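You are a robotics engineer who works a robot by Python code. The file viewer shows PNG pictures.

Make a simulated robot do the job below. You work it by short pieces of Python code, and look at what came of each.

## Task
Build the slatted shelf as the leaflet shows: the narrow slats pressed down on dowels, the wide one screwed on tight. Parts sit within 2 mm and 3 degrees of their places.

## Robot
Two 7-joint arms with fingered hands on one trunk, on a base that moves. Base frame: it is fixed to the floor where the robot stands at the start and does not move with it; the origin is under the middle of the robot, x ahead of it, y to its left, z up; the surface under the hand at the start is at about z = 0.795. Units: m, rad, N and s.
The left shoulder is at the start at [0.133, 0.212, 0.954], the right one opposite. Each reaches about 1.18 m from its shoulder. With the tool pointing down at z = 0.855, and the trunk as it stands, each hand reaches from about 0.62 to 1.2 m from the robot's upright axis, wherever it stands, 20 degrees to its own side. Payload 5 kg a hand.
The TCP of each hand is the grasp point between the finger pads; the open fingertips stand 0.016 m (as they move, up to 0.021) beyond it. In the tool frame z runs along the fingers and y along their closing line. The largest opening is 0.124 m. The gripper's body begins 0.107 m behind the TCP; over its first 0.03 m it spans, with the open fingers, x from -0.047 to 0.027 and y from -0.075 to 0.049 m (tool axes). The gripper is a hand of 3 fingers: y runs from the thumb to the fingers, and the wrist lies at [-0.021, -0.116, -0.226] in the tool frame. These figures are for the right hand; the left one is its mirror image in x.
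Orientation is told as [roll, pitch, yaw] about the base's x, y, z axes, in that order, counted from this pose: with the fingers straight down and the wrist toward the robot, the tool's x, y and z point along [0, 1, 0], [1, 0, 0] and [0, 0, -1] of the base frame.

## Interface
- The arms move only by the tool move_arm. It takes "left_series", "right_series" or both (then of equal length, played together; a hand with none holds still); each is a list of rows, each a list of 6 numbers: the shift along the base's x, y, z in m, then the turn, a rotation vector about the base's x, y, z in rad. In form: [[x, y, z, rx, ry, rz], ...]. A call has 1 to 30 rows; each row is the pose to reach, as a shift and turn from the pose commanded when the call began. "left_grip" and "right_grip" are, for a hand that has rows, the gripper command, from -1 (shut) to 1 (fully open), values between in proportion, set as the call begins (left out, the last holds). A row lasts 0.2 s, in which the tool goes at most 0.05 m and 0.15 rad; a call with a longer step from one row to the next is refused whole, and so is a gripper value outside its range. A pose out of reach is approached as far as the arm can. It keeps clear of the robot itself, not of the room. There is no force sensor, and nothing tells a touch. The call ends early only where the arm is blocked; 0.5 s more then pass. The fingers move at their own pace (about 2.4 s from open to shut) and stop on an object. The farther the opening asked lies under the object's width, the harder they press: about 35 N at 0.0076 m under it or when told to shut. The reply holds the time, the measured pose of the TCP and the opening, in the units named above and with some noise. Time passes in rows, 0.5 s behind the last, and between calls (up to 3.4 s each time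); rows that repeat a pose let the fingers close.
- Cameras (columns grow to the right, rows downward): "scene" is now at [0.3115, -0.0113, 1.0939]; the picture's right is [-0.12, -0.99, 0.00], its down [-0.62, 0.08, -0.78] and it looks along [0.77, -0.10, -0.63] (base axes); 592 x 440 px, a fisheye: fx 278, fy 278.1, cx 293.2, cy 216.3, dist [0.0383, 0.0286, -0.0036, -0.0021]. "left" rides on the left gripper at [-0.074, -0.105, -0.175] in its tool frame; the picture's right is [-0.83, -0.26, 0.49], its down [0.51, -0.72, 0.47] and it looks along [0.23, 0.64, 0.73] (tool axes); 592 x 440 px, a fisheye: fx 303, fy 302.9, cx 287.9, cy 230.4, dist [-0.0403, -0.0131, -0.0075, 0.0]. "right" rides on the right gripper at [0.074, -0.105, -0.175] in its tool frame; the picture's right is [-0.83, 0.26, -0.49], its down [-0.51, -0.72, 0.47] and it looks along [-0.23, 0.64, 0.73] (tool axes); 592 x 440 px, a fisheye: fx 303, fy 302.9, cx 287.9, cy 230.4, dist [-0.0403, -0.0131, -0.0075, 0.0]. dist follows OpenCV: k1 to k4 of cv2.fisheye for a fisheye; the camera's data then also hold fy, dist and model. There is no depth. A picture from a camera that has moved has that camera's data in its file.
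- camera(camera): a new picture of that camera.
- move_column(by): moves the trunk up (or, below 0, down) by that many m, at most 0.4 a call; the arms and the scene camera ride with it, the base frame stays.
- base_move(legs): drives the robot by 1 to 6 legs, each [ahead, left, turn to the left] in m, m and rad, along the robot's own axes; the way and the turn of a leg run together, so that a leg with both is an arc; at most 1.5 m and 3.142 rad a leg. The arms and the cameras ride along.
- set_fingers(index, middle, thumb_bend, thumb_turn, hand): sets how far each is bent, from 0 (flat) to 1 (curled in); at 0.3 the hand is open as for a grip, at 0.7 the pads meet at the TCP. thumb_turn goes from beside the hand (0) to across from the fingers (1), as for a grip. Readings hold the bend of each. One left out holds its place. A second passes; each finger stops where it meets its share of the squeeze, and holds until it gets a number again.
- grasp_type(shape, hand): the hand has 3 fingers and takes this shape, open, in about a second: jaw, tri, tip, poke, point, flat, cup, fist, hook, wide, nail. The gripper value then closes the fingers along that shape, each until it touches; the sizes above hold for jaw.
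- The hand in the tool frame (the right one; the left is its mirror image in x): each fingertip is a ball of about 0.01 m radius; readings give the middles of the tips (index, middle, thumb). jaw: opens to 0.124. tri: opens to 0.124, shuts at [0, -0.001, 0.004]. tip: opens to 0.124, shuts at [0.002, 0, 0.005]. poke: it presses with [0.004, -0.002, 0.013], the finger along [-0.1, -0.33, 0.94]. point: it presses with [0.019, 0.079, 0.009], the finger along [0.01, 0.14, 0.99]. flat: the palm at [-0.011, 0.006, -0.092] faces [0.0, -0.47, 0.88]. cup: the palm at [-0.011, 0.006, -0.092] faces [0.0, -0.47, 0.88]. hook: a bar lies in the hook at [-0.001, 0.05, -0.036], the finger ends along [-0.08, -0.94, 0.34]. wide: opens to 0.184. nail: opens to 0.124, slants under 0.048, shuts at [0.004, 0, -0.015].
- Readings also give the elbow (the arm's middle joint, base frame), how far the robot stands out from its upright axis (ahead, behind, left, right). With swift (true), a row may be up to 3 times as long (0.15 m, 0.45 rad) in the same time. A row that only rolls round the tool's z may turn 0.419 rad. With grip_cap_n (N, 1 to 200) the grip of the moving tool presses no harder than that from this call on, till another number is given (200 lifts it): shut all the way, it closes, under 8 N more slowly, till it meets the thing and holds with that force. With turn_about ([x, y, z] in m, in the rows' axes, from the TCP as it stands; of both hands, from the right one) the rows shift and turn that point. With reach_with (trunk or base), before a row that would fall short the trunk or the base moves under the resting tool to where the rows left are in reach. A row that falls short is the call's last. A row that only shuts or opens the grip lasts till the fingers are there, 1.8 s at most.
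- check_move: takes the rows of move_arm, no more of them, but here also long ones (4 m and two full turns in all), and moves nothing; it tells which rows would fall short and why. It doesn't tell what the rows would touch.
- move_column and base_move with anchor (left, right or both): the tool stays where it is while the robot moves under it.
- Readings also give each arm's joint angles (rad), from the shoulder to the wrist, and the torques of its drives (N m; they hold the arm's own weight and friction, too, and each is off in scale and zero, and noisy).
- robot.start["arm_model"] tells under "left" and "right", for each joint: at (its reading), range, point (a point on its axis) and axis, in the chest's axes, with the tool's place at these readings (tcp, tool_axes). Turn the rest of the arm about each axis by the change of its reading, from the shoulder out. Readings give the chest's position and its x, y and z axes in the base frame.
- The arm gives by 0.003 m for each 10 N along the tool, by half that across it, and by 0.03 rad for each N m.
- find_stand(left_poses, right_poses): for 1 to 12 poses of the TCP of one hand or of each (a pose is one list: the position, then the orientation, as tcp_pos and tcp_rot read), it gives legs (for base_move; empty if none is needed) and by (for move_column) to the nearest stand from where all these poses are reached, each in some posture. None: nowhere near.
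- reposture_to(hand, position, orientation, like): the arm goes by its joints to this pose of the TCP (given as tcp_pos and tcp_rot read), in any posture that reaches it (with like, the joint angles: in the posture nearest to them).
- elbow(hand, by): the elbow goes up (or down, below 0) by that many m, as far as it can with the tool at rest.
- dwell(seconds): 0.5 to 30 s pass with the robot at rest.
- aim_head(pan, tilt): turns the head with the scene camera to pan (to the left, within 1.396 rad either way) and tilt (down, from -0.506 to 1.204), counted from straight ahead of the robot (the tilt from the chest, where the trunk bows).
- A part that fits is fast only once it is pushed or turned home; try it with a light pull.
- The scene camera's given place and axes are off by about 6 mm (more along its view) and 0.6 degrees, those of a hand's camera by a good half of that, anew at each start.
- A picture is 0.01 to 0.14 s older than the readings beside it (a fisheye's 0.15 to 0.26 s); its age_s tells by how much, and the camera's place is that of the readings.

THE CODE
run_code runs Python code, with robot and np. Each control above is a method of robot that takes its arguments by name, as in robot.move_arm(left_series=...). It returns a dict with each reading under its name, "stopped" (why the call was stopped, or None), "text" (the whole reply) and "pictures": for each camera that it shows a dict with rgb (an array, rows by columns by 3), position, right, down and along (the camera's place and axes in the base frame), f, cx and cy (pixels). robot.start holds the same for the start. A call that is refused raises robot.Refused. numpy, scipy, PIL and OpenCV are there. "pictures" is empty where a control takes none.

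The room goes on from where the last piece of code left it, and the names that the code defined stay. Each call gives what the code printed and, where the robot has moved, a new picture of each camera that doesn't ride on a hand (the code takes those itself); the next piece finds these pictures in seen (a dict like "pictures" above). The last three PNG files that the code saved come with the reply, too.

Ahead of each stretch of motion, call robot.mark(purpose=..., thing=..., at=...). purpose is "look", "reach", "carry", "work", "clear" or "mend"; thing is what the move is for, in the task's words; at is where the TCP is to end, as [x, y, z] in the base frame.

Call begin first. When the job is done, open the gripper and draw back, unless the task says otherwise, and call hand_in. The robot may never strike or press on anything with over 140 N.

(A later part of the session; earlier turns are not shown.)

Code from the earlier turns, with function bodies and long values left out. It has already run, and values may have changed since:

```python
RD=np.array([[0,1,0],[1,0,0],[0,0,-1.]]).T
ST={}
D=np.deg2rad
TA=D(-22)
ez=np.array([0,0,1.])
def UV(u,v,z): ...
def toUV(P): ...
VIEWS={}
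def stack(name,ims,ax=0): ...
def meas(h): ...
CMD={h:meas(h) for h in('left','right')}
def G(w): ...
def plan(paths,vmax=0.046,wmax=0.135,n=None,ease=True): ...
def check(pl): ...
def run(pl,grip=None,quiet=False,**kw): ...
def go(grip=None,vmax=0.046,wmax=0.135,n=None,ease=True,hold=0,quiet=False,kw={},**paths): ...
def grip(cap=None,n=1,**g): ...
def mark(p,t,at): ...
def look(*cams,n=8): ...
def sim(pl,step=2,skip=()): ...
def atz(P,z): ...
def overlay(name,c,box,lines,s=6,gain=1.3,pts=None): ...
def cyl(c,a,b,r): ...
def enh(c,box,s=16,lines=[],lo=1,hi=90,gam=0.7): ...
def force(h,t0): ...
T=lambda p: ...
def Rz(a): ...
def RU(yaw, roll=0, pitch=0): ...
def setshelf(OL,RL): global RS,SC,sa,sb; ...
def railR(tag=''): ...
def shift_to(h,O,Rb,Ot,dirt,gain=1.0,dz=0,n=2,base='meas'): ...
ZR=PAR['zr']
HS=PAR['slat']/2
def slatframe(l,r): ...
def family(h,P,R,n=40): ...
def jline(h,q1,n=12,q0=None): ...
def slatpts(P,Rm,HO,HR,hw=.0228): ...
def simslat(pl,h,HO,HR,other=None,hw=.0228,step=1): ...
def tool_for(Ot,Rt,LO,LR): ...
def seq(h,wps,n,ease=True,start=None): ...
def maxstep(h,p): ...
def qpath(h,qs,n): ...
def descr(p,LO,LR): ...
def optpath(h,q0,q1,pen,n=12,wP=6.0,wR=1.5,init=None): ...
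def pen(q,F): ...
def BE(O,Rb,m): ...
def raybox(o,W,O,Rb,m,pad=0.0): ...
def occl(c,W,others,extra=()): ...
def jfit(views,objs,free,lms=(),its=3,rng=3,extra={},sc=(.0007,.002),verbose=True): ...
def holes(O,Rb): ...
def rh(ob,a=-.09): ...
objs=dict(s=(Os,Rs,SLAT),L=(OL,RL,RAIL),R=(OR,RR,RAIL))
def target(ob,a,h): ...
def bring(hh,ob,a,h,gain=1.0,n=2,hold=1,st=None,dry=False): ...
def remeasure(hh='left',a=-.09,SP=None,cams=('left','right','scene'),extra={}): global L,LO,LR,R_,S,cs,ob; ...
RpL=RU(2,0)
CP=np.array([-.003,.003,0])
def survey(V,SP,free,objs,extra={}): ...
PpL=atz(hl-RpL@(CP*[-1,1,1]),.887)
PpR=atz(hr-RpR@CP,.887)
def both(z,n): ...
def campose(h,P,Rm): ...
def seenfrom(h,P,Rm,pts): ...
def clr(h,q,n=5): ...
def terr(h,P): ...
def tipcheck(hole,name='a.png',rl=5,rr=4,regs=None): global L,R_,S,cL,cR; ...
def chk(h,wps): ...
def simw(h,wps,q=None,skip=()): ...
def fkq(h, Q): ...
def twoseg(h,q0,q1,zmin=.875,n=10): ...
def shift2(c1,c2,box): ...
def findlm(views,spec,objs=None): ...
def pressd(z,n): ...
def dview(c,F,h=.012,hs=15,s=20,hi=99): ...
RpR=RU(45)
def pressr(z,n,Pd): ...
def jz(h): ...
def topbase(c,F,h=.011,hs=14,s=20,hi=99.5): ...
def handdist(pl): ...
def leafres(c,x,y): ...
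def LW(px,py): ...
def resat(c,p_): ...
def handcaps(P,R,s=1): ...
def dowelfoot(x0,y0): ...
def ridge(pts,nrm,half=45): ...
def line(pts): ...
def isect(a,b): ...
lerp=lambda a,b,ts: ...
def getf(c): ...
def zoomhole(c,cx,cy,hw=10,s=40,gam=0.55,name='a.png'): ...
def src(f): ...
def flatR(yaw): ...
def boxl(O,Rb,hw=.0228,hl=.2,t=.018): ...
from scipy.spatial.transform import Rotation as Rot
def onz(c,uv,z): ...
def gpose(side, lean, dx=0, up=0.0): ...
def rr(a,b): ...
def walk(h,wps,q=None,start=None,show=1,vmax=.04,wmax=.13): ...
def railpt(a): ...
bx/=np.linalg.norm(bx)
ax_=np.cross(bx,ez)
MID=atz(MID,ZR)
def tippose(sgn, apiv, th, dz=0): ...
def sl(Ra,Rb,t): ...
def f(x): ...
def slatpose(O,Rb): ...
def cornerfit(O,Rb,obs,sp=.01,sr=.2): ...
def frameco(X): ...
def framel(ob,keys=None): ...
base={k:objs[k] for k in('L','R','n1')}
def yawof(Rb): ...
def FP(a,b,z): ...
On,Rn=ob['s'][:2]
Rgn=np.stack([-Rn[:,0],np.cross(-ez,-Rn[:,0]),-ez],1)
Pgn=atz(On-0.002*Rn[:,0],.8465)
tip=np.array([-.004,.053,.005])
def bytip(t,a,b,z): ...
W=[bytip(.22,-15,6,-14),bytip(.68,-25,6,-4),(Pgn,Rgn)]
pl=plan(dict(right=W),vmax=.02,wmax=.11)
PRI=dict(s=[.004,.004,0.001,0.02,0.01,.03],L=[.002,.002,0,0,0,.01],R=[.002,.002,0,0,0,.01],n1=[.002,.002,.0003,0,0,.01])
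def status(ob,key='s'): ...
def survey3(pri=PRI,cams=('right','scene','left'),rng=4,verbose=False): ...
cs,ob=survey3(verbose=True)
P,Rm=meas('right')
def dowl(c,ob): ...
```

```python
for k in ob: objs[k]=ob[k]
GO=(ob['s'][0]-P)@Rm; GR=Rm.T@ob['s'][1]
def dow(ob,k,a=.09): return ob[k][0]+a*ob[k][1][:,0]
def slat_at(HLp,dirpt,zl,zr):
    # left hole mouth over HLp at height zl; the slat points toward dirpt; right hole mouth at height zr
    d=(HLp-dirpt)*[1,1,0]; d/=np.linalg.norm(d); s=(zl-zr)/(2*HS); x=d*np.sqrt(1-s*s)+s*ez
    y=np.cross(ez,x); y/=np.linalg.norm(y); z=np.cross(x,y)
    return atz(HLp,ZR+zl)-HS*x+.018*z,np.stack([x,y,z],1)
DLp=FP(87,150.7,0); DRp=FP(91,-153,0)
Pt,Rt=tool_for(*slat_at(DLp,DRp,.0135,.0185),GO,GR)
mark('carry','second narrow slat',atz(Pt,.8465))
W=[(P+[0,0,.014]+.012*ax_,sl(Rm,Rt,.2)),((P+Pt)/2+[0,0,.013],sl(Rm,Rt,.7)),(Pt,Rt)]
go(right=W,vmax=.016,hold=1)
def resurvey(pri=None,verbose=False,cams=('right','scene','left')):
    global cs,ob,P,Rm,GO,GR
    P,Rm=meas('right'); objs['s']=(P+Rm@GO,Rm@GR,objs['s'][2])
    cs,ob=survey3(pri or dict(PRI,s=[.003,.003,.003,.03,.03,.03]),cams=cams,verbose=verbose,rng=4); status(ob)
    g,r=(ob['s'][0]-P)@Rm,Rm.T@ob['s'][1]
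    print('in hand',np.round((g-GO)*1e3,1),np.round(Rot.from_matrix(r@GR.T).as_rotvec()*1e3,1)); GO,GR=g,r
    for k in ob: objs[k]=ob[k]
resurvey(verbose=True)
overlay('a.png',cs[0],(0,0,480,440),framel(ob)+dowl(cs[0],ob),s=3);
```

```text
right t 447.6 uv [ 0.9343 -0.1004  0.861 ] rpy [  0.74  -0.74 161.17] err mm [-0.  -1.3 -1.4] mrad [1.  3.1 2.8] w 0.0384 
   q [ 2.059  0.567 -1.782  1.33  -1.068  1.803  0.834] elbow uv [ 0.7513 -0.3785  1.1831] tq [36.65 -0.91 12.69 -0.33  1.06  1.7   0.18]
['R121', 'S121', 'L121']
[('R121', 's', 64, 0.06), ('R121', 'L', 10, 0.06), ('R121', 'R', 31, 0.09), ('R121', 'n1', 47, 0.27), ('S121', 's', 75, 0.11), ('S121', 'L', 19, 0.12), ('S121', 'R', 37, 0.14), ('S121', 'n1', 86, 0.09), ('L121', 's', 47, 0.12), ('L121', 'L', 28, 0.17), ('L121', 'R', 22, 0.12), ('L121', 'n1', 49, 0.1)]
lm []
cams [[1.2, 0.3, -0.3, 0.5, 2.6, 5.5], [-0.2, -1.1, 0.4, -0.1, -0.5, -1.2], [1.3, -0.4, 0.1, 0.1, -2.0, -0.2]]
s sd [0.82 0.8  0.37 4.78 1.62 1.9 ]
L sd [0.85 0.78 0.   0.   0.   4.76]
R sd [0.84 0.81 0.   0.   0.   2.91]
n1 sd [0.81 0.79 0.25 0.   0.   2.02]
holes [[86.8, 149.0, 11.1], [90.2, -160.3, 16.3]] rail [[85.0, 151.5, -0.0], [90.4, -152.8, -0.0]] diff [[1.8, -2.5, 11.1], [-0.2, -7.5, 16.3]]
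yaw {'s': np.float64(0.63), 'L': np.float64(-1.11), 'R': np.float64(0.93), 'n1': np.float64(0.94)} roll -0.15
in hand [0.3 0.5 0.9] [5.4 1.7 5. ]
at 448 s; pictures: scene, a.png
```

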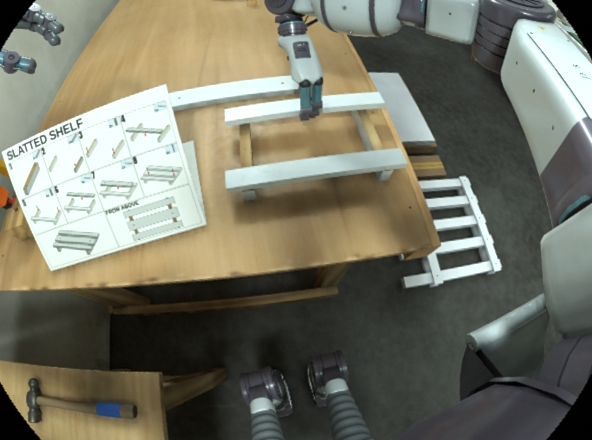

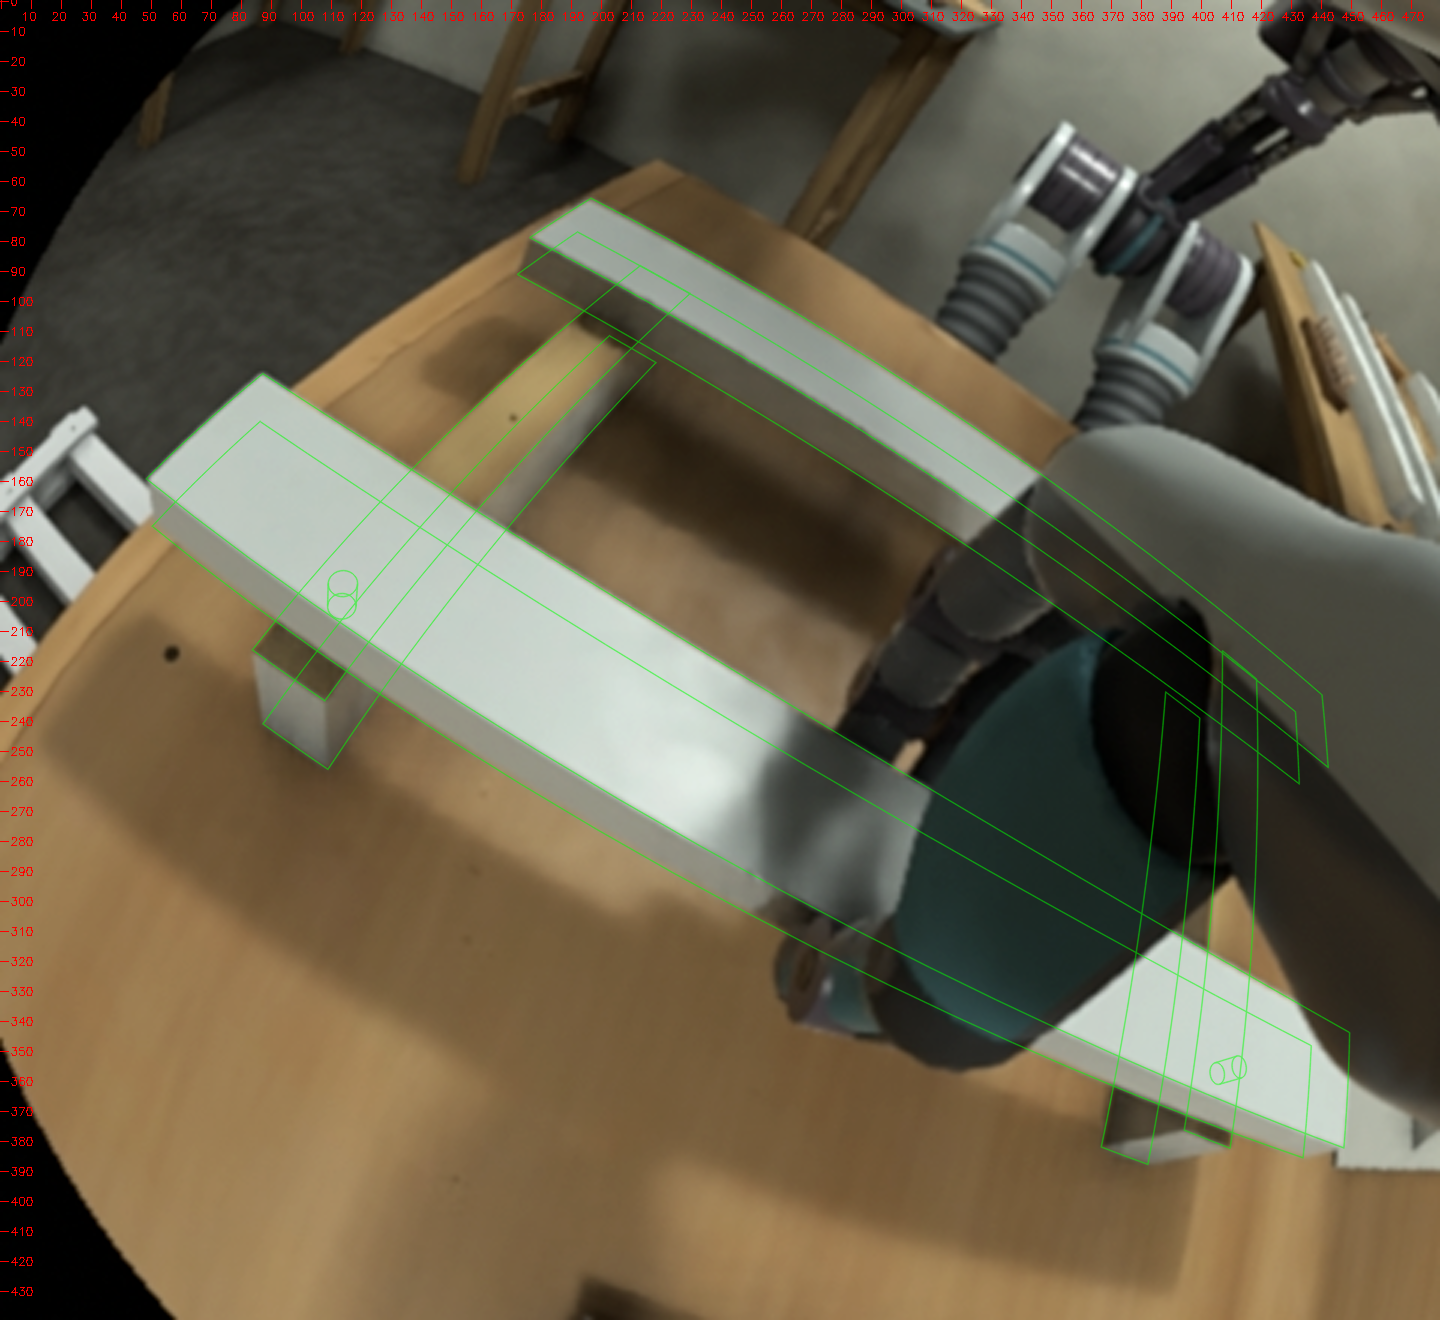

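```python
def nudge(al=0,ar=0,b=0,zl=0,zr=0,roll=0,n=2,hold=1,h='right',key='s'):
    O,Rb=objs[key][:2]; C=O-.018*Rb[:,2]
    w=ez*(-(al-ar)/(2e3*HS))+ax_*((zl-zr)/(2e3*HS))+bx*D(roll)
    Q=Rot.from_rotvec(w).as_matrix(); t=1e-3*((al+ar)/2*ax_+b*bx+(zl+zr)/2*ez)
    Pc,Rc=CMD[h]
    return go(**{h:[(C+t+Q@(Pc-C),Q@Rc)]},n=n,hold=hold,ease=False)
nudge(al=-1.7,ar=.2,b=2.2,n=1)
resurvey()
```

```text
right t 448.2 uv [ 0.9342 -0.0978  0.8615] rpy [  0.74  -0.63 161.17] err mm [ 0.6 -0.9 -0.9] mrad [ 1.1  1.1 -3.4] w 0.0384 
   q [ 2.059  0.564 -1.78   1.333 -1.068  1.801  0.84 ] elbow uv [ 0.7508 -0.3807  1.1831] tq [36.33 -0.64 12.67 -0.31  1.09  1.57  0.23]
['R122', 'S122', 'L122']
holes [[86.3, 150.5, 11.2], [91.5, -158.8, 16.7]] rail [[84.0, 152.2, -0.0], [88.6, -152.1, -0.0]] diff [[2.3, -1.7, 11.2], [2.9, -6.7, 16.7]]
yaw {'s': np.float64(0.95), 'L': np.float64(-1.02), 'R': np.float64(0.77), 'n1': np.float64(0.86)} roll -0.29
in hand [ 1.1 -0.4  0.3] [ 0.4  1.2 -5.7]
at 448 s; pictures: scene
```

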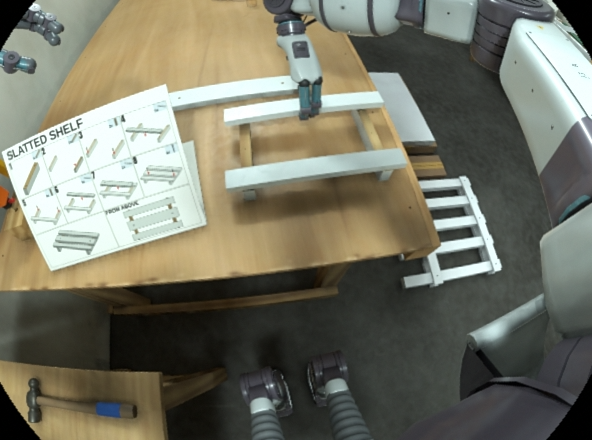

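```python
code=src(jfit).replace("def jfit(views,objs,free,lms=(),its=3,rng=3,extra={},sc=(.0007,.002),verbose=True):","def jfit2(views,objs,free,lms=(),its=3,rng=3,extra={},sc=(.0007,.002),verbose=True,con=None):").replace("np.sqrt(np.log1p((r/.8)**2))*.8,z]","np.sqrt(np.log1p((r/.8)**2))*.8,z,con(ob)]")
exec(code)
def hole(ob,k,sg): O,Rb=ob[k][:2]; return O+sg*HS*Rb[:,0]-.018*Rb[:,2]
LINKS=[('n1',1,'L',-.09),('n1',-1,'R',-.09)]
def con(ob): return np.concatenate([(hole(ob,k,sg)-dow(ob,r,a))[:2]/.0001 for k,sg,r,a in LINKS])
def survey3(pri=PRI,cams=('right','scene','left'),rng=4,verbose=False,V=None):
    if V is None:
        V=look(*cams); V=V if isinstance(V,list) else [V]
    return jfit2(V,{k:objs[k] for k in pri},pri,[],rng=rng,its=4,sc=(.0015,.003),verbose=verbose,con=con)
PR2=dict(PRI,s=[.003,.003,.003,.03,.03,.03],L=[.003,.003,0,0,0,.02],R=[.003,.003,0,0,0,.02])
sv=dict(objs)
for i in (121,122):
    cs,ob=survey3(PR2,V=[VIEWS[k+str(i)] for k in 'RSL'],verbose=True); status(ob)
c=cs[0]
a=enh(c,(70,185,135,265),s=10,lines=framel(ob),hi=97); b=enh(c,(355,330,460,410),s=10,lines=framel(ob),hi=97)
stack('a.png',[a,b],ax=1)
```

```text
[('R121', 's', 64, 0.08), ('R121', 'L', 10, 0.07), ('R121', 'R', 31, 0.13), ('R121', 'n1', 47, 0.3), ('S121', 's', 75, 0.12), ('S121', 'L', 19, 0.17), ('S121', 'R', 35, 0.16), ('S121', 'n1', 86, 0.08), ('L121', 's', 48, 0.11), ('L121', 'L', 30, 0.14), ('L121', 'R', 23, 0.11), ('L121', 'n1', 49, 0.07)]
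lm []
cams [[1.9, -0.5, 0.4, -1.6, 2.6, 4.2], [-0.4, -1.1, 0.1, -0.6, -1.0, -1.6], [1.2, 0.0, 0.4, -0.3, -2.3, -0.7]]
s sd [0.88 0.86 0.33 4.6  1.49 1.9 ]
L sd [0.85 0.83 0.   0.   0.   3.34]
R sd [0.91 0.84 0.   0.   0.   2.48]
n1 sd [0.84 0.84 0.24 0.   0.   1.85]
holes [[86.1, 149.8, 11.6], [89.6, -159.6, 16.5]] rail [[83.8, 152.7, -0.0], [89.1, -152.4, -0.0]] diff [[2.3, -2.9, 11.6], [0.5, -7.2, 16.5]]
yaw {'s': np.float64(0.65), 'L': np.float64(-0.65), 'R': np.float64(0.69), 'n1': np.float64(0.98)} roll -0.39
[('R122', 's', 64, 0.07), ('R122', 'L', 10, 0.12), ('R122', 'R', 31, 0.12), ('R122', 'n1', 47, 0.3), ('S122', 's', 76, 0.17), ('S122', 'L', 19, 0.18), ('S122', 'R', 36, 0.12), ('S122', 'n1', 86, 0.08), ('L122', 's', 50, 0.07), ('L122', 'L', 30, 0.19), ('L122', 'R', 22, 0.16), ('L122', 'n1', 49, 0.07)]
lm []
cams [[-0.3, 0.5, -0.6, 1.9, 0.8, 1.2], [-0.7, -0.0, -0.3, -0.2, -1.0, 0.1], [1.0, 0.2, 0.6, -1.2, -0.8, 0.0]]
s sd [0.88 0.86 0.32 4.52 1.47 1.89]
L sd [0.85 0.83 0.   0.   0.   3.33]
R sd [0.9  0.84 0.   0.   0.   2.41]
n1 sd [0.84 0.83 0.24 0.   0.   1.82]
holes [[85.8, 151.0, 11.5], [90.9, -158.3, 17.0]] rail [[83.0, 153.0, -0.0], [87.7, -151.9, -0.0]] diff [[2.8, -2.0, 11.5], [3.2, -6.4, 17.0]]
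yaw {'s': np.float64(0.94), 'L': np.float64(-0.75), 'R': np.float64(0.65), 'n1': np.float64(0.86)} roll -0.45
at 448 s; pictures: a.png
```

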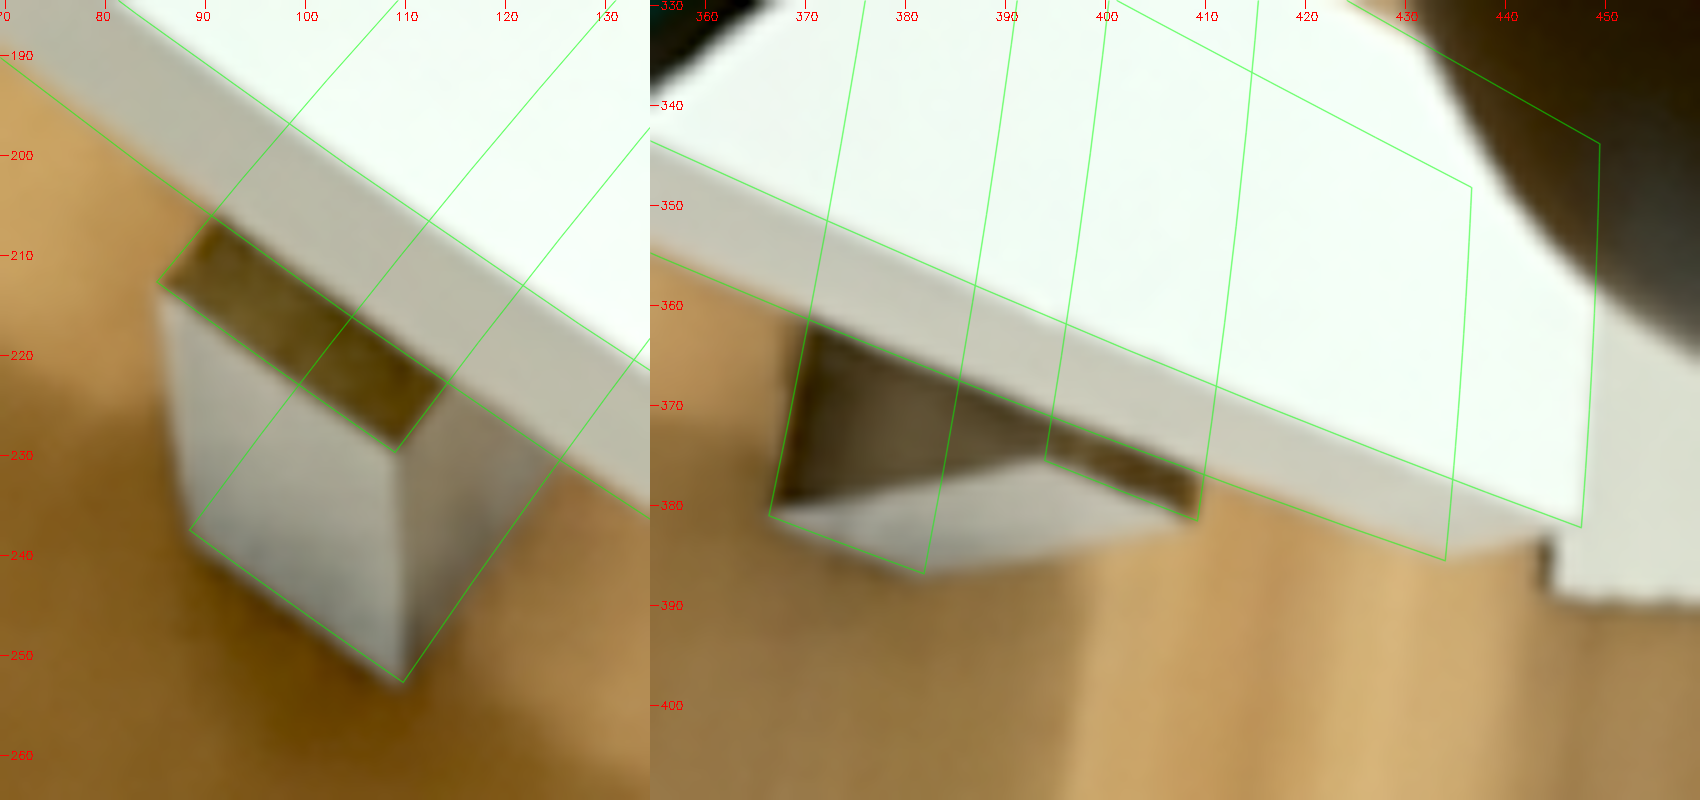

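```python
for k in ob: objs[k]=ob[k]
GO,GR=(ob['s'][0]-P)@Rm,Rm.T@ob['s'][1]
nudge(al=-2.6,ar=-2.9,b=1.8,n=1,hold=2)
resurvey(PR2)
```

```text
right t 448.8 uv [ 0.9299 -0.0961  0.8613] rpy [  0.74  -0.63 161.17] err mm [-0.8 -0.9 -1.1] mrad [ 1.1  1.1 -2.4] w 0.0384 
   q [ 2.061  0.565 -1.78   1.342 -1.066  1.799  0.846] elbow uv [ 0.751  -0.3791  1.1841] tq [35.98 -1.44 12.93 -1.44  1.16  1.79  0.16]
['R123', 'S123', 'L123']
holes [[83.0, 153.4, 12.8], [87.9, -155.9, 18.3]] rail [[82.8, 152.3, -0.0], [87.2, -152.7, -0.0]] diff [[0.2, 1.1, 12.8], [0.7, -3.2, 18.3]]
yaw {'s': np.float64(0.92), 'L': np.float64(-0.8), 'R': np.float64(0.61), 'n1': np.float64(0.82)} roll -0.49
in hand [-0.5 -1.3 -1.5] [0.8 0.4 0.5]
at 449 s; pictures: scene
```

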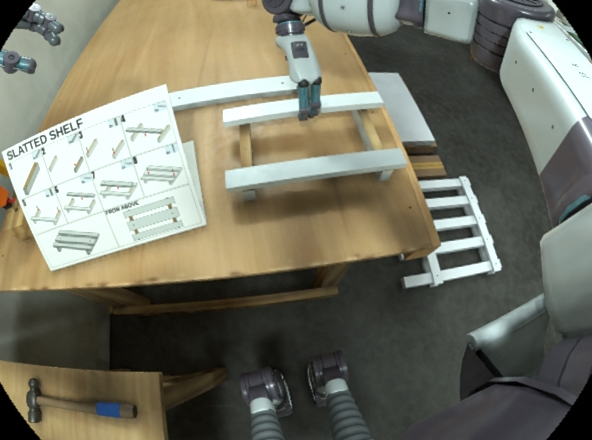

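```python
nudge(al=-.1,ar=-.3,b=-.8,zl=-6.2,zr=-6.0,n=3,hold=1)
resurvey(PR2)
```

```text
right t 449.7 uv [ 0.9311 -0.0966  0.8547] rpy [  0.74  -0.63 161.06] err mm [ 0.5 -0.7 -1.6] mrad [ 1.8  1.1 -3.8] w 0.0384 
   q [ 2.053  0.564 -1.78   1.339 -1.07   1.792  0.845] elbow uv [ 0.7552 -0.3786  1.182 ] tq [34.93  0.56 12.81  0.05  1.02  1.63  0.23]
['R124', 'S124', 'L124']
holes [[83.0, 153.5, 9.2], [87.2, -155.8, 11.8]] rail [[82.7, 152.1, -0.0], [87.2, -152.6, -0.0]] diff [[0.3, 1.4, 9.2], [0.0, -3.2, 11.8]]
yaw {'s': np.float64(0.77), 'L': np.float64(-0.84), 'R': np.float64(0.65), 'n1': np.float64(0.83)} roll -0.21
in hand [-0.6  1.5 -1.5] [-4.7 -9.4  0.4]
at 450 s; pictures: scene
```

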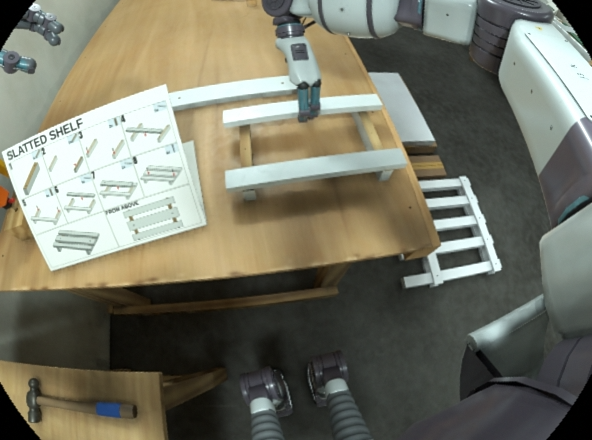

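```python
nudge(al=-.2,b=-1.3,zl=-1,zr=.6,n=1,hold=2)
resurvey(PR2)
```

```text
right t 450.4 uv [ 0.9307 -0.0966  0.8564] rpy [  1.15  -0.69 161.17] err mm [0.2 0.6 0.3] mrad [-0.1  1.9 -2.3] w 0.0384 
   q [ 2.054  0.565 -1.782  1.342 -1.072  1.796  0.85 ] elbow uv [ 0.7519 -0.38    1.1804] tq [36.43 -1.45 13.12 -0.67  1.28  1.66  0.09]
['R125', 'S125', 'L125']
holes [[82.3, 152.9, 7.7], [85.1, -156.5, 11.8]] rail [[82.9, 152.1, -0.0], [87.5, -150.7, -0.0]] diff [[-0.6, 0.8, 7.7], [-2.4, -5.8, 11.8]]
yaw {'s': np.float64(0.52), 'L': np.float64(-0.91), 'R': np.float64(1.19), 'n1': np.float64(0.87)} roll -0.50
in hand [0.6 1.  2.5] [ 6.  -2.3  6.5]
at 451 s; pictures: scene
```

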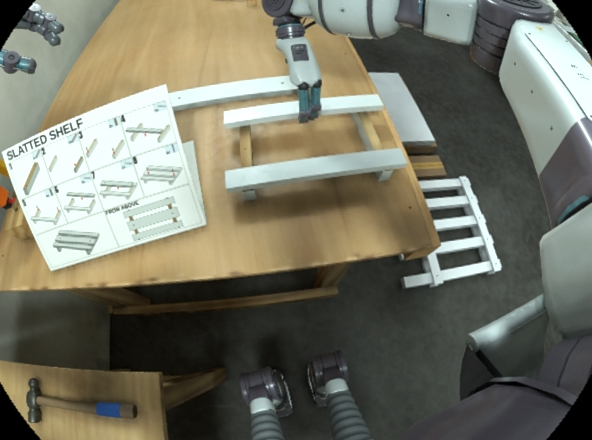

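```python
rowsI=[]
for i in (123,124,125):
    c1,o1=survey3(PR2,V=[VIEWS[k+str(i)] for k in 'RSL'],verbose=(i==125)); status(o1)
    c=c1[0]
    rowsI.append(np.hstack([enh(c,(70,185,135,265),s=6,lines=framel(o1),hi=97),enh(c,(355,330,460,410),s=6,lines=framel(o1),hi=97),enh(c1[1],(345,92,385,132),s=12,lines=framel(o1),hi=97)]))
stack('a.png',rowsI)
```

```text
holes [[82.9, 153.3, 12.8], [87.8, -156.0, 18.3]] rail [[82.7, 152.1, -0.0], [87.1, -152.8, -0.0]] diff [[0.2, 1.2, 12.8], [0.7, -3.2, 18.3]]
yaw {'s': np.float64(0.91), 'L': np.float64(-0.8), 'R': np.float64(0.63), 'n1': np.float64(0.82)} roll -0.46
holes [[82.8, 153.6, 9.2], [87.0, -155.7, 11.8]] rail [[82.6, 152.2, -0.0], [87.1, -152.5, -0.0]] diff [[0.2, 1.4, 9.2], [-0.1, -3.2, 11.8]]
yaw {'s': np.float64(0.78), 'L': np.float64(-0.84), 'R': np.float64(0.66), 'n1': np.float64(0.84)} roll -0.19
[('R125', 's', 64, 0.1), ('R125', 'L', 9, 0.14), ('R125', 'R', 32, 0.11), ('R125', 'n1', 47, 0.33), ('S125', 's', 75, 0.12), ('S125', 'L', 19, 0.13), ('S125', 'R', 34, 0.14), ('S125', 'n1', 86, 0.07), ('L125', 's', 48, 0.07), ('L125', 'L', 28, 0.16), ('L125', 'R', 29, 0.2), ('L125', 'n1', 49, 0.06)]
lm []
cams [[0.3, 0.7, 0.5, 0.0, -0.1, 1.1], [-0.3, -0.2, -0.8, -0.8, -1.0, -0.1], [1.0, -0.0, 0.5, -1.4, -0.5, 0.4]]
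s sd [0.88 0.86 0.32 4.51 1.5  1.89]
L sd [0.85 0.83 0.   0.   0.   3.35]
R sd [0.9  0.84 0.   0.   0.   2.46]
n1 sd [0.84 0.83 0.24 0.   0.   1.81]
holes [[82.3, 152.9, 7.7], [85.1, -156.4, 11.8]] rail [[82.8, 152.1, -0.0], [87.5, -150.7, -0.0]] diff [[-0.5, 0.8, 7.7], [-2.4, -5.7, 11.8]]
yaw {'s': np.float64(0.52), 'L': np.float64(-0.91), 'R': np.float64(1.2), 'n1': np.float64(0.87)} roll -0.50
at 451 s; pictures: a.png
```

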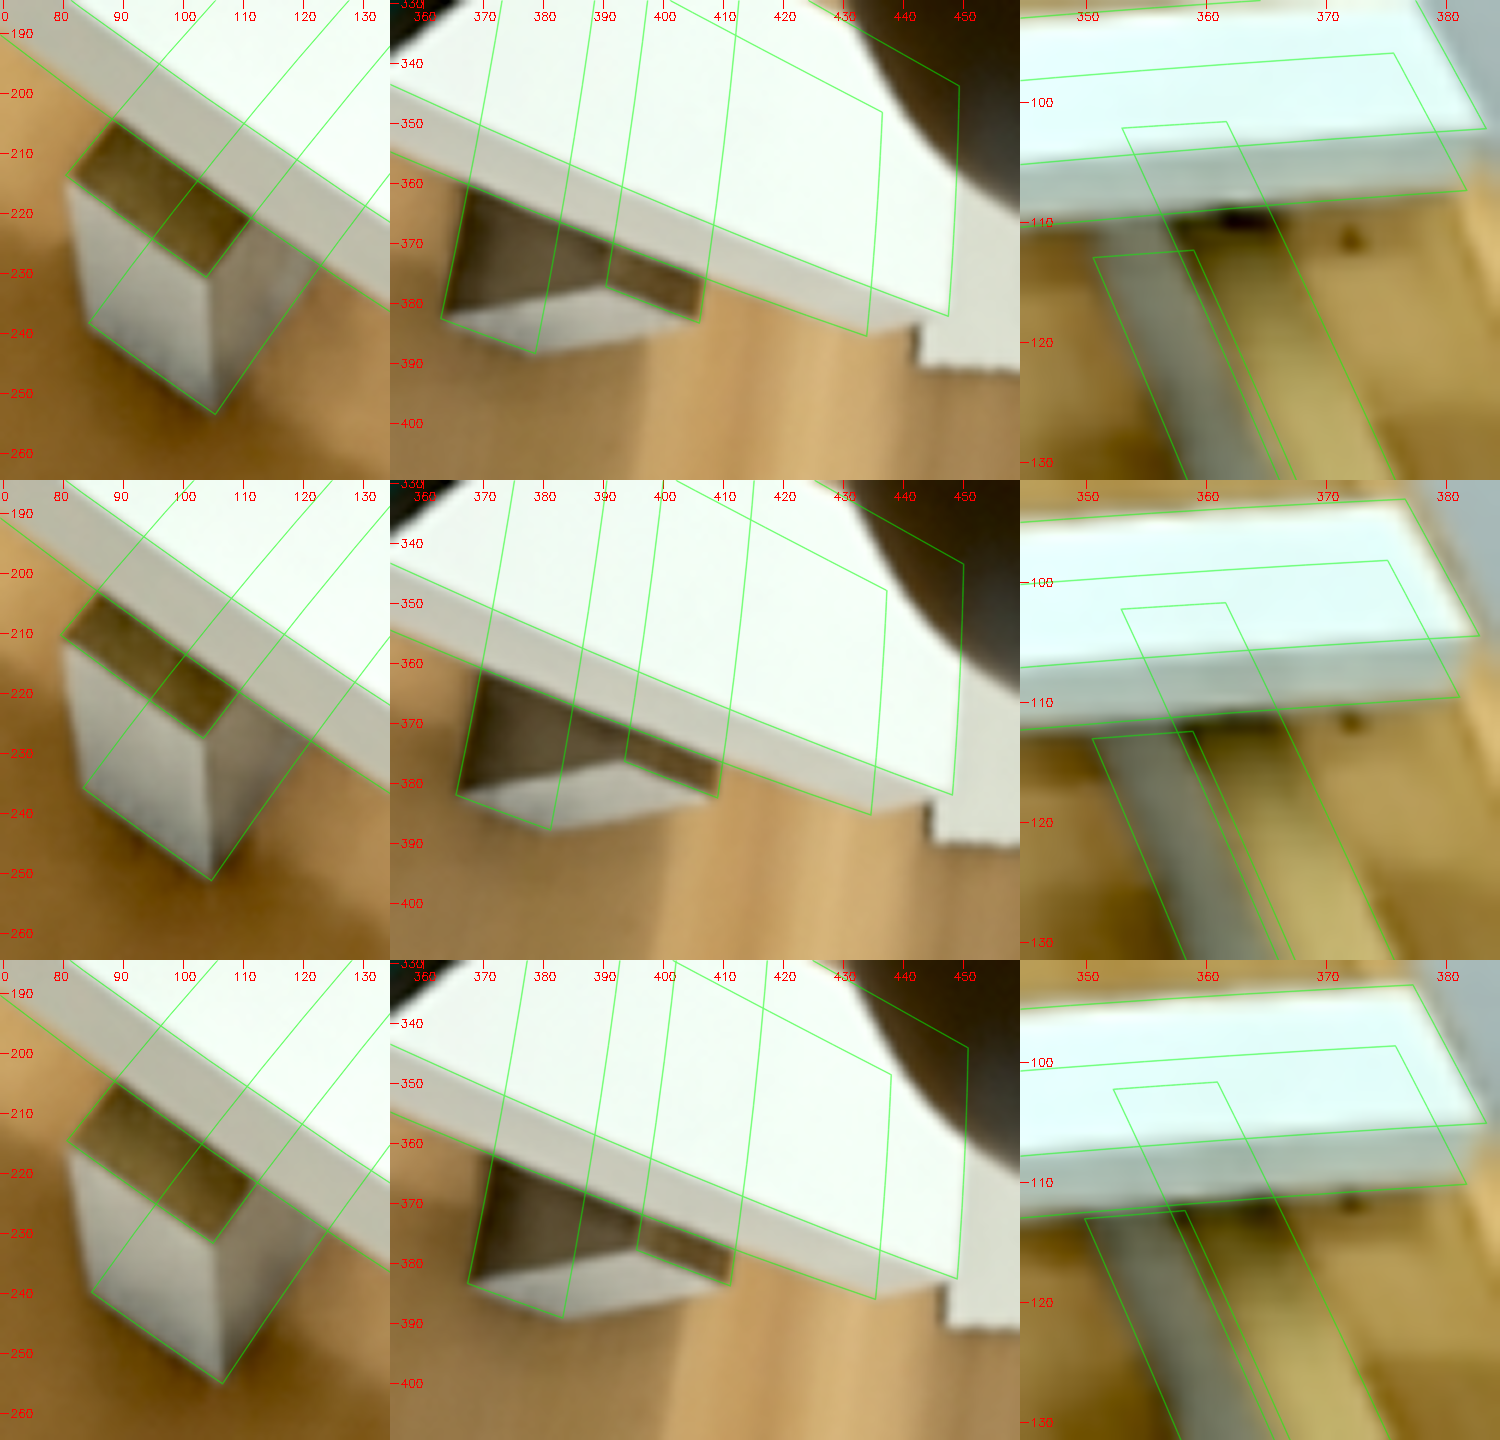

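```python
def nudges(steps,hold=1,h='right',key='s',**kw):
    O,Rb=objs[key][:2]; C=O-.018*Rb[:,2]; Pc,Rc=CMD[h]; rowsP=[]
    for d in steps:
        al,ar,b,zl,zr,roll=[d.get(k,0) for k in('al','ar','b','zl','zr','roll')]
        Q=Rot.from_rotvec(ez*(-(al-ar)/(2e3*HS))+ax_*((zl-zr)/(2e3*HS))+bx*D(roll)).as_matrix(); t=1e-3*((al+ar)/2*ax_+b*bx+(zl+zr)/2*ez)
        rowsP.append((C+t+Q@(Pc-C),Q@Rc))
    return run({h:rowsP+[rowsP[-1]]*hold},**kw)
mark('work','second narrow slat',CMD['right'][0]+.005*bx)
nudges([dict(zl=-2.5,zr=.5),dict(zl=-2.5,zr=.5,b=2,ar=.6),dict(zl=-2.5,zr=.5,b=4,ar=1.2),dict(zl=-2.5,zr=.5,b=5.5,ar=1.6,al=.3)],hold=2)
resurvey(PR2)
```

```text
right t 451.9 uv [ 0.932  -0.091   0.8536] rpy [  1.43  -0.69 161.63] err mm [ 0.7  0.6 -1.5] mrad [4.6 2.  1.5] w 0.0384 
   q [ 2.053  0.548 -1.784  1.33  -1.075  1.801  0.848] elbow uv [ 0.7534 -0.3716  1.1814] tq [36.92 -0.73 12.9  -0.35  1.2   1.51  0.13]
['R126', 'S126', 'L126']
holes [[83.0, 157.4, 7.1], [88.8, -151.9, 10.0]] rail [[82.4, 158.0, -0.0], [87.6, -150.7, -0.0]] diff [[0.6, -0.6, 7.1], [1.2, -1.2, 10.0]]
yaw {'s': np.float64(1.07), 'L': np.float64(1.01), 'R': np.float64(1.24), 'n1': np.float64(0.95)} roll -0.66
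in hand [ 1.1 -0.6 -1.6] [ 2.8 -8.8 -1.5]
at 452 s; pictures: scene
```

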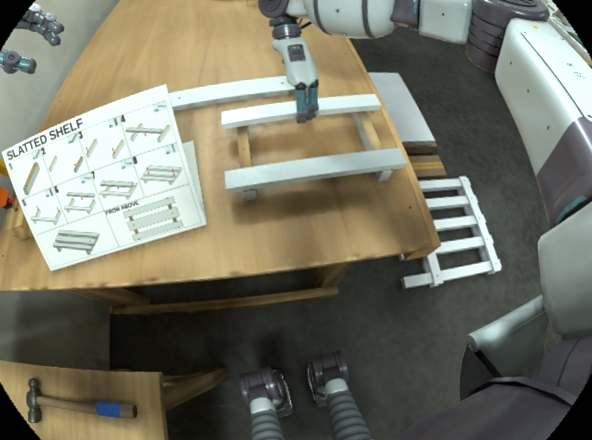

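```python
nudges([dict(ar=-1.1,b=.8,zl=.5),dict(ar=-1.1,b=.8,zr=-3,zl=1.5),dict(ar=-1.1,b=.8,zr=-6,zl=2)],hold=2)
resurvey(PR2)
```

```text
right t 453.0 uv [ 0.9314 -0.09    0.8534] rpy [  0.52  -0.29 161.17] err mm [0.8 1.1 0.3] mrad [-4.9 -4.9 -3.1] w 0.0384 
   q [ 2.049  0.559 -1.777  1.337 -1.073  1.787  0.846] elbow uv [ 0.7549 -0.3778  1.1771] tq [36.   -1.38 12.94 -0.8   1.4   1.59  0.24]
['R127', 'S127', 'L127']
holes [[83.1, 158.4, 7.2], [87.5, -150.9, 8.0]] rail [[82.4, 159.4, -0.0], [88.1, -149.3, -0.0]] diff [[0.7, -1.0, 7.2], [-0.6, -1.6, 8.0]]
yaw {'s': np.float64(0.82), 'L': np.float64(1.28), 'R': np.float64(1.48), 'n1': np.float64(1.04)} roll -1.00
in hand [0.  0.2 0.7] [-0.7  9.3 -3.8]
at 453 s; pictures: scene
```

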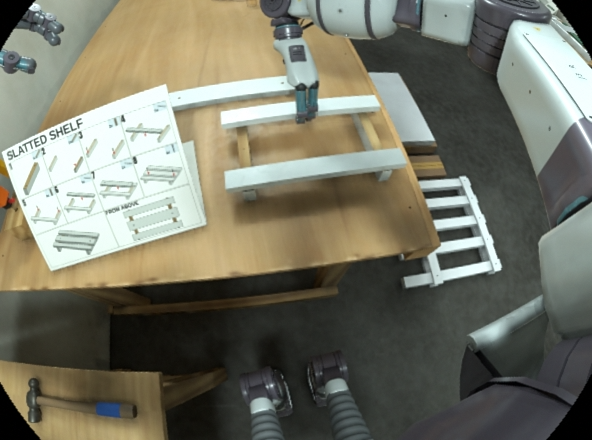

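```python
t0=np.array(ST['right_joint torques'])
nudges([dict(b=-1.0,zl=-1,zr=-.5),dict(b=-1.0,zl=-4,zr=-3.5)],hold=2)
print(force('right',t0))
resurvey(PR2)
```

```text
right t 453.9 uv [ 0.9312 -0.0907  0.8526] rpy [  0.4   -0.29 161.06] err mm [0.4 1.4 3.2] mrad [-1.3 -4.8 -5.1] w 0.0384 
   q [ 2.047  0.559 -1.777  1.337 -1.075  1.785  0.845] elbow uv [ 0.7534 -0.3741  1.1753] tq [33.16  0.86 10.12  0.14  0.59  1.41  0.15]
[0.1 2.  5.3]
['R128', 'S128', 'L128']
holes [[83.0, 159.4, 6.5], [88.1, -149.9, 6.6]] rail [[82.4, 159.8, -0.0], [87.5, -150.8, -0.0]] diff [[0.6, -0.4, 6.5], [0.6, 0.9, 6.6]]
yaw {'s': np.float64(0.94), 'L': np.float64(1.46), 'R': np.float64(1.1), 'n1': np.float64(0.93)} roll -0.97
in hand [-1.6 -0.6  0.3] [-0.5  0.  -4.1]
at 454 s; pictures: scene
```

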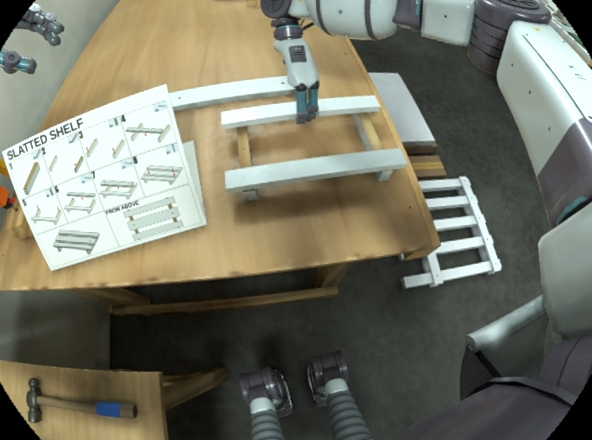

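```python
print(CP, toUV(PpL),toUV(PpR), np.round(np.degrees(Rot.from_matrix(Rz(-TA)@RpL@RD.T).as_euler('xyz'))),np.round(np.degrees(Rot.from_matrix(Rz(-TA)@RpR@RD.T).as_euler('xyz'))))
HLw=hole(ob,'s',1); HRw=hole(ob,'s',-1); print(toUV(HLw),toUV(HRw))
RpL=RU(2); RpR=RU(150)
PpL=HLw-RpL@(np.array(CP)*[-1,1,0] if CP[0]<0 else np.array(CP)*[1,1,0]); PpR=HRw-RpR@(np.array(CP)*[1,1,0] if CP[0]<0 else np.array(CP)*[-1,1,0])
print(toUV(PpL),toUV(PpR))
P,Rm=CMD['right']
wr=[(P+[0,0,.035],Rm),(atz((P+PpR)/2,.90),sl(Rm,RpR,.6)),(atz(PpR,.888),RpR)]
wl=[(UV(.88,.22,1.13),RU(0,-30)),(UV(.925,.10,1.0),RU(2,-8)),(atz(PpL,.888),RpL)]
n=14
pl=dict(right=seq('right',wr,9),left=seq('left',wl,n)); pl['right']+= [pl['right'][-1]]*(n-9)
check(pl); sim(pl); handdist(pl);
```

```text
[-0.003  0.003  0.   ] [0.7471 0.0518 0.887 ] [ 0.7544 -0.2544  0.887 ] [0. 0. 2.] [ 0.  0. 45.]
[0.9222 0.0657 0.8414] [ 0.9377 -0.2433  0.8416]
[0.9193 0.0626 0.8414] [ 0.9388 -0.2474  0.8416]
every row is in reach
left fingertips at the last pose, as now bent (base frame): [[0.915, -0.31, 0.883], [0.924, -0.287, 0.883], [0.832, -0.27, 0.885]]
right fingertips at the last pose, as now bent (base frame): [[0.752, -0.562, 0.884], [0.771, -0.547, 0.883], [0.795, -0.603, 0.885]]
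right ['246 hand/le', '287 fing/le', '334 fing/le', '380 fing/le', '390 fing/le', '390 fing/le', '390 fing/le', '390 fing/le'] 
  q [ 2.0816  0.8803 -1.7514  1.382  -0.9576  1.6683  1.1179] elbow [ 0.6756 -0.5102  1.194 ]
left ['98 upper/wa', '105 fing/le', '69 thumb/le', '52 thumb/le', '76 thumb/le', '72 hand/le', '79 hand/le', '79 hand/le'] 
  q [ 1.8022  0.5636 -1.4295  1.9593  0.7204 -1.4616  1.293 ] elbow [0.6297 0.4869 1.0877]
['283 upper/upper', '283 upper/upper', '283 upper/upper', '283 upper/upper', '283 upper/upper', '283 upper/upper', '283 upper/upper', '283 upper/upper', '283 upper/upper', '270 fing/fing', '251 cam/fing', '219 cam/fing', '200 cam/fing', '192 cam/fing']
at 454 s; pictures: scene
```

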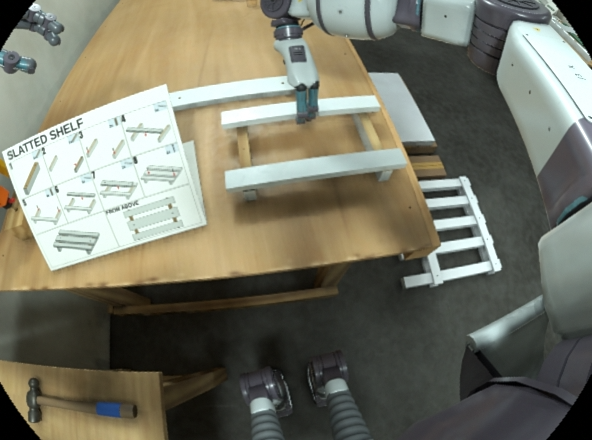

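```python
mark('reach','second narrow slat',atz(PpR,.875))
Pc,Rc=CMD['right']
r1=[(Pc+[0,0,.002],Rc)]+[(Pc+[0,0,.003],Rc)]*4+[(Pc+[0,0,.013],Rc),(Pc+[0,0,.03],Rc),(Pc+[0,0,.04],Rc)]
lp=pl['left']
run(dict(right=r1,left=lp[:8]),dict(right=G(.064),left=-1))
r2=seq('right',[(atz((P+PpR)/2,.897),sl(Rm,RpR,.55)),(atz(PpR,.882),RpR)],8)
l2=seq('left',[(UV(.925,.09,.98),RU(2,-6)),(atz(PpL,.882),RpL)],8)
pl=dict(right=r2,left=l2); sim(pl)
```

```text
right t 456.7 uv [ 0.9291 -0.092   0.8884] rpy [  0.52  -0.4  161.06] err mm [-1.6  0.  -1. ] mrad [-3.4 -2.9 -5.1] w 0.0645 
   q [ 2.08   0.571 -1.758  1.358 -1.049  1.824  0.873] elbow uv [ 0.7513 -0.3813  1.1935] tq [35.08 -0.92 12.65 -0.44  0.91  1.37  0.27]
left t 456.7 uv [0.9157 0.1346 1.0517] rpy [-15.93   0.17 -20.86] err mm [ 2.6  0.3 -1.1] mrad [-0.2  1.4 -2.4] w 0.0031 
   q [ 1.866  0.787 -1.166  2.026  1.072 -1.34   1.18 ] elbow uv [0.5659 0.5737 1.137 ] tq [52.01  3.54 26.36  1.34 -0.82  1.29  0.33]
right ['276 hand/le', '319 fing/le', '364 fing/le', '390 fing/le', '390 fing/le'] 
  q [ 2.0685  0.8812 -1.7476  1.3801 -0.9647  1.6636  1.1128] elbow [ 0.6757 -0.5092  1.1911]
left ['65 thumb/le', '72 hand/le', '73 hand/le', '78 hand/le', '78 hand/le'] 
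  q [ 1.7835  0.5602 -1.424   1.9568  0.705  -1.462   1.2907] elbow [0.6292 0.4867 1.0815]
at 457 s; pictures: scene
```

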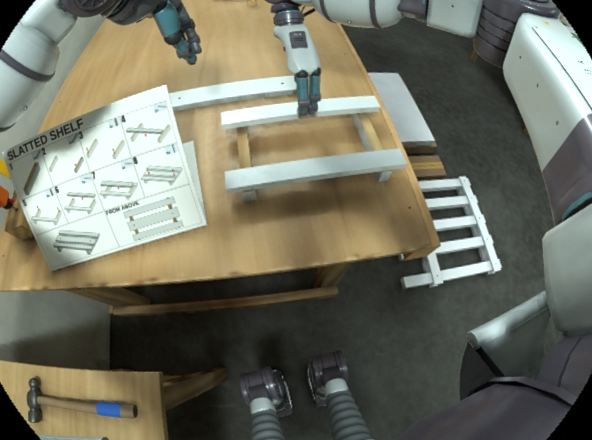

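```python
run(pl,dict(right=-1))
tl=np.array(ST['left_joint torques']); tr=np.array(ST['right_joint torques'])
PR3=dict(s=[.002,.002,.004,.02,.02,.01],L=[.002,.002,0,0,0,.01],R=[.002,.002,0,0,0,.01],n1=[.002,.002,.0003,0,0,.01])
LINKS=[('n1',1,'L',-.09),('n1',-1,'R',-.09),('s',1,'L',.09),('s',-1,'R',.09)]
cs,ob=survey3(PR3,verbose=True); status(ob)
for k in ob: objs[k]=ob[k]
print(ST['left_fingertips'],ST['right_fingertips'])
overlay('a.png',cs[0],(0,0,592,440),framel(ob)+dowl(cs[0],ob),s=2);overlay('b.png',cs[2],(0,0,592,440),framel(ob)+dowl(cs[2],ob),s=2);
```

```text
right t 458.8 uv [ 0.938  -0.2484  0.8813] rpy [ -0.11   0.17 127.88] err mm [-0.9 -1.1 -0.7] mrad [ 0.2 -3.6 -2. ] w 0.0138 
   q [ 2.086  0.881 -1.766  1.382 -0.956  1.655  1.11 ] elbow uv [ 0.6763 -0.5099  1.1959] tq [30.8  -1.14 12.86 -1.22  1.11  1.19  0.12]
left t 458.8 uv [0.9177 0.0635 0.8807] rpy [ -0.06   0.   -20.11] err mm [-1.5  0.9 -1.3] mrad [-1.  -0.  -1.9] w 0.0 
   q [ 1.785  0.564 -1.424  1.96   0.707 -1.461  1.292] elbow uv [0.6284 0.4843 1.0816] tq [56.04  2.03 26.87  4.59 -1.12  0.46  0.28]
['R129', 'S129', 'L129']
[('R129', 's', 8, 0.16), ('R129', 'R', 25, 0.15), ('R129', 'n1', 48, 0.23), ('S129', 's', 68, 0.15), ('S129', 'L', 18, 0.13), ('S129', 'R', 31, 0.18), ('S129', 'n1', 90, 0.09), ('L129', 's', 63, 0.08), ('L129', 'L', 17, 0.09), ('L129', 'R', 3, 0.02), ('L129', 'n1', 8, 0.13)]
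lm []
cams [[0.4, -0.3, 0.2, 0.1, 1.5, 1.6], [-0.2, -0.8, -0.3, -0.9, 0.3, -1.9], [-0.2, -0.0, -0.3, 2.4, -0.5, -1.6]]
s sd [0.75 0.71 0.41 4.78 2.3  2.03]
L sd [0.8  0.73 0.   0.   0.   2.24]
R sd [0.75 0.73 0.   0.   0.   2.26]
n1 sd [0.75 0.71 0.24 0.   0.   2.02]
holes [[81.9, 158.8, 6.1], [87.7, -150.5, 6.4]] rail [[81.9, 158.9, -0.0], [87.7, -150.5, -0.0]] diff [[0.0, -0.1, 6.1], [0.0, 0.0, 6.4]]
yaw {'s': np.float64(1.08), 'L': np.float64(1.23), 'R': np.float64(1.23), 'n1': np.float64(1.07)} roll 1.37
[[-0.0089, 0.0053, 0.0039], [0.0139, 0.0018, 0.0029], [0.0002, -0.0047, 0.0018]] [[0.0082, 0.0131, 0.0052], [-0.0152, 0.0118, 0.0053], [0.0006, -0.0215, 0.0031]]
at 459 s; pictures: scene, a.png, b.png
```

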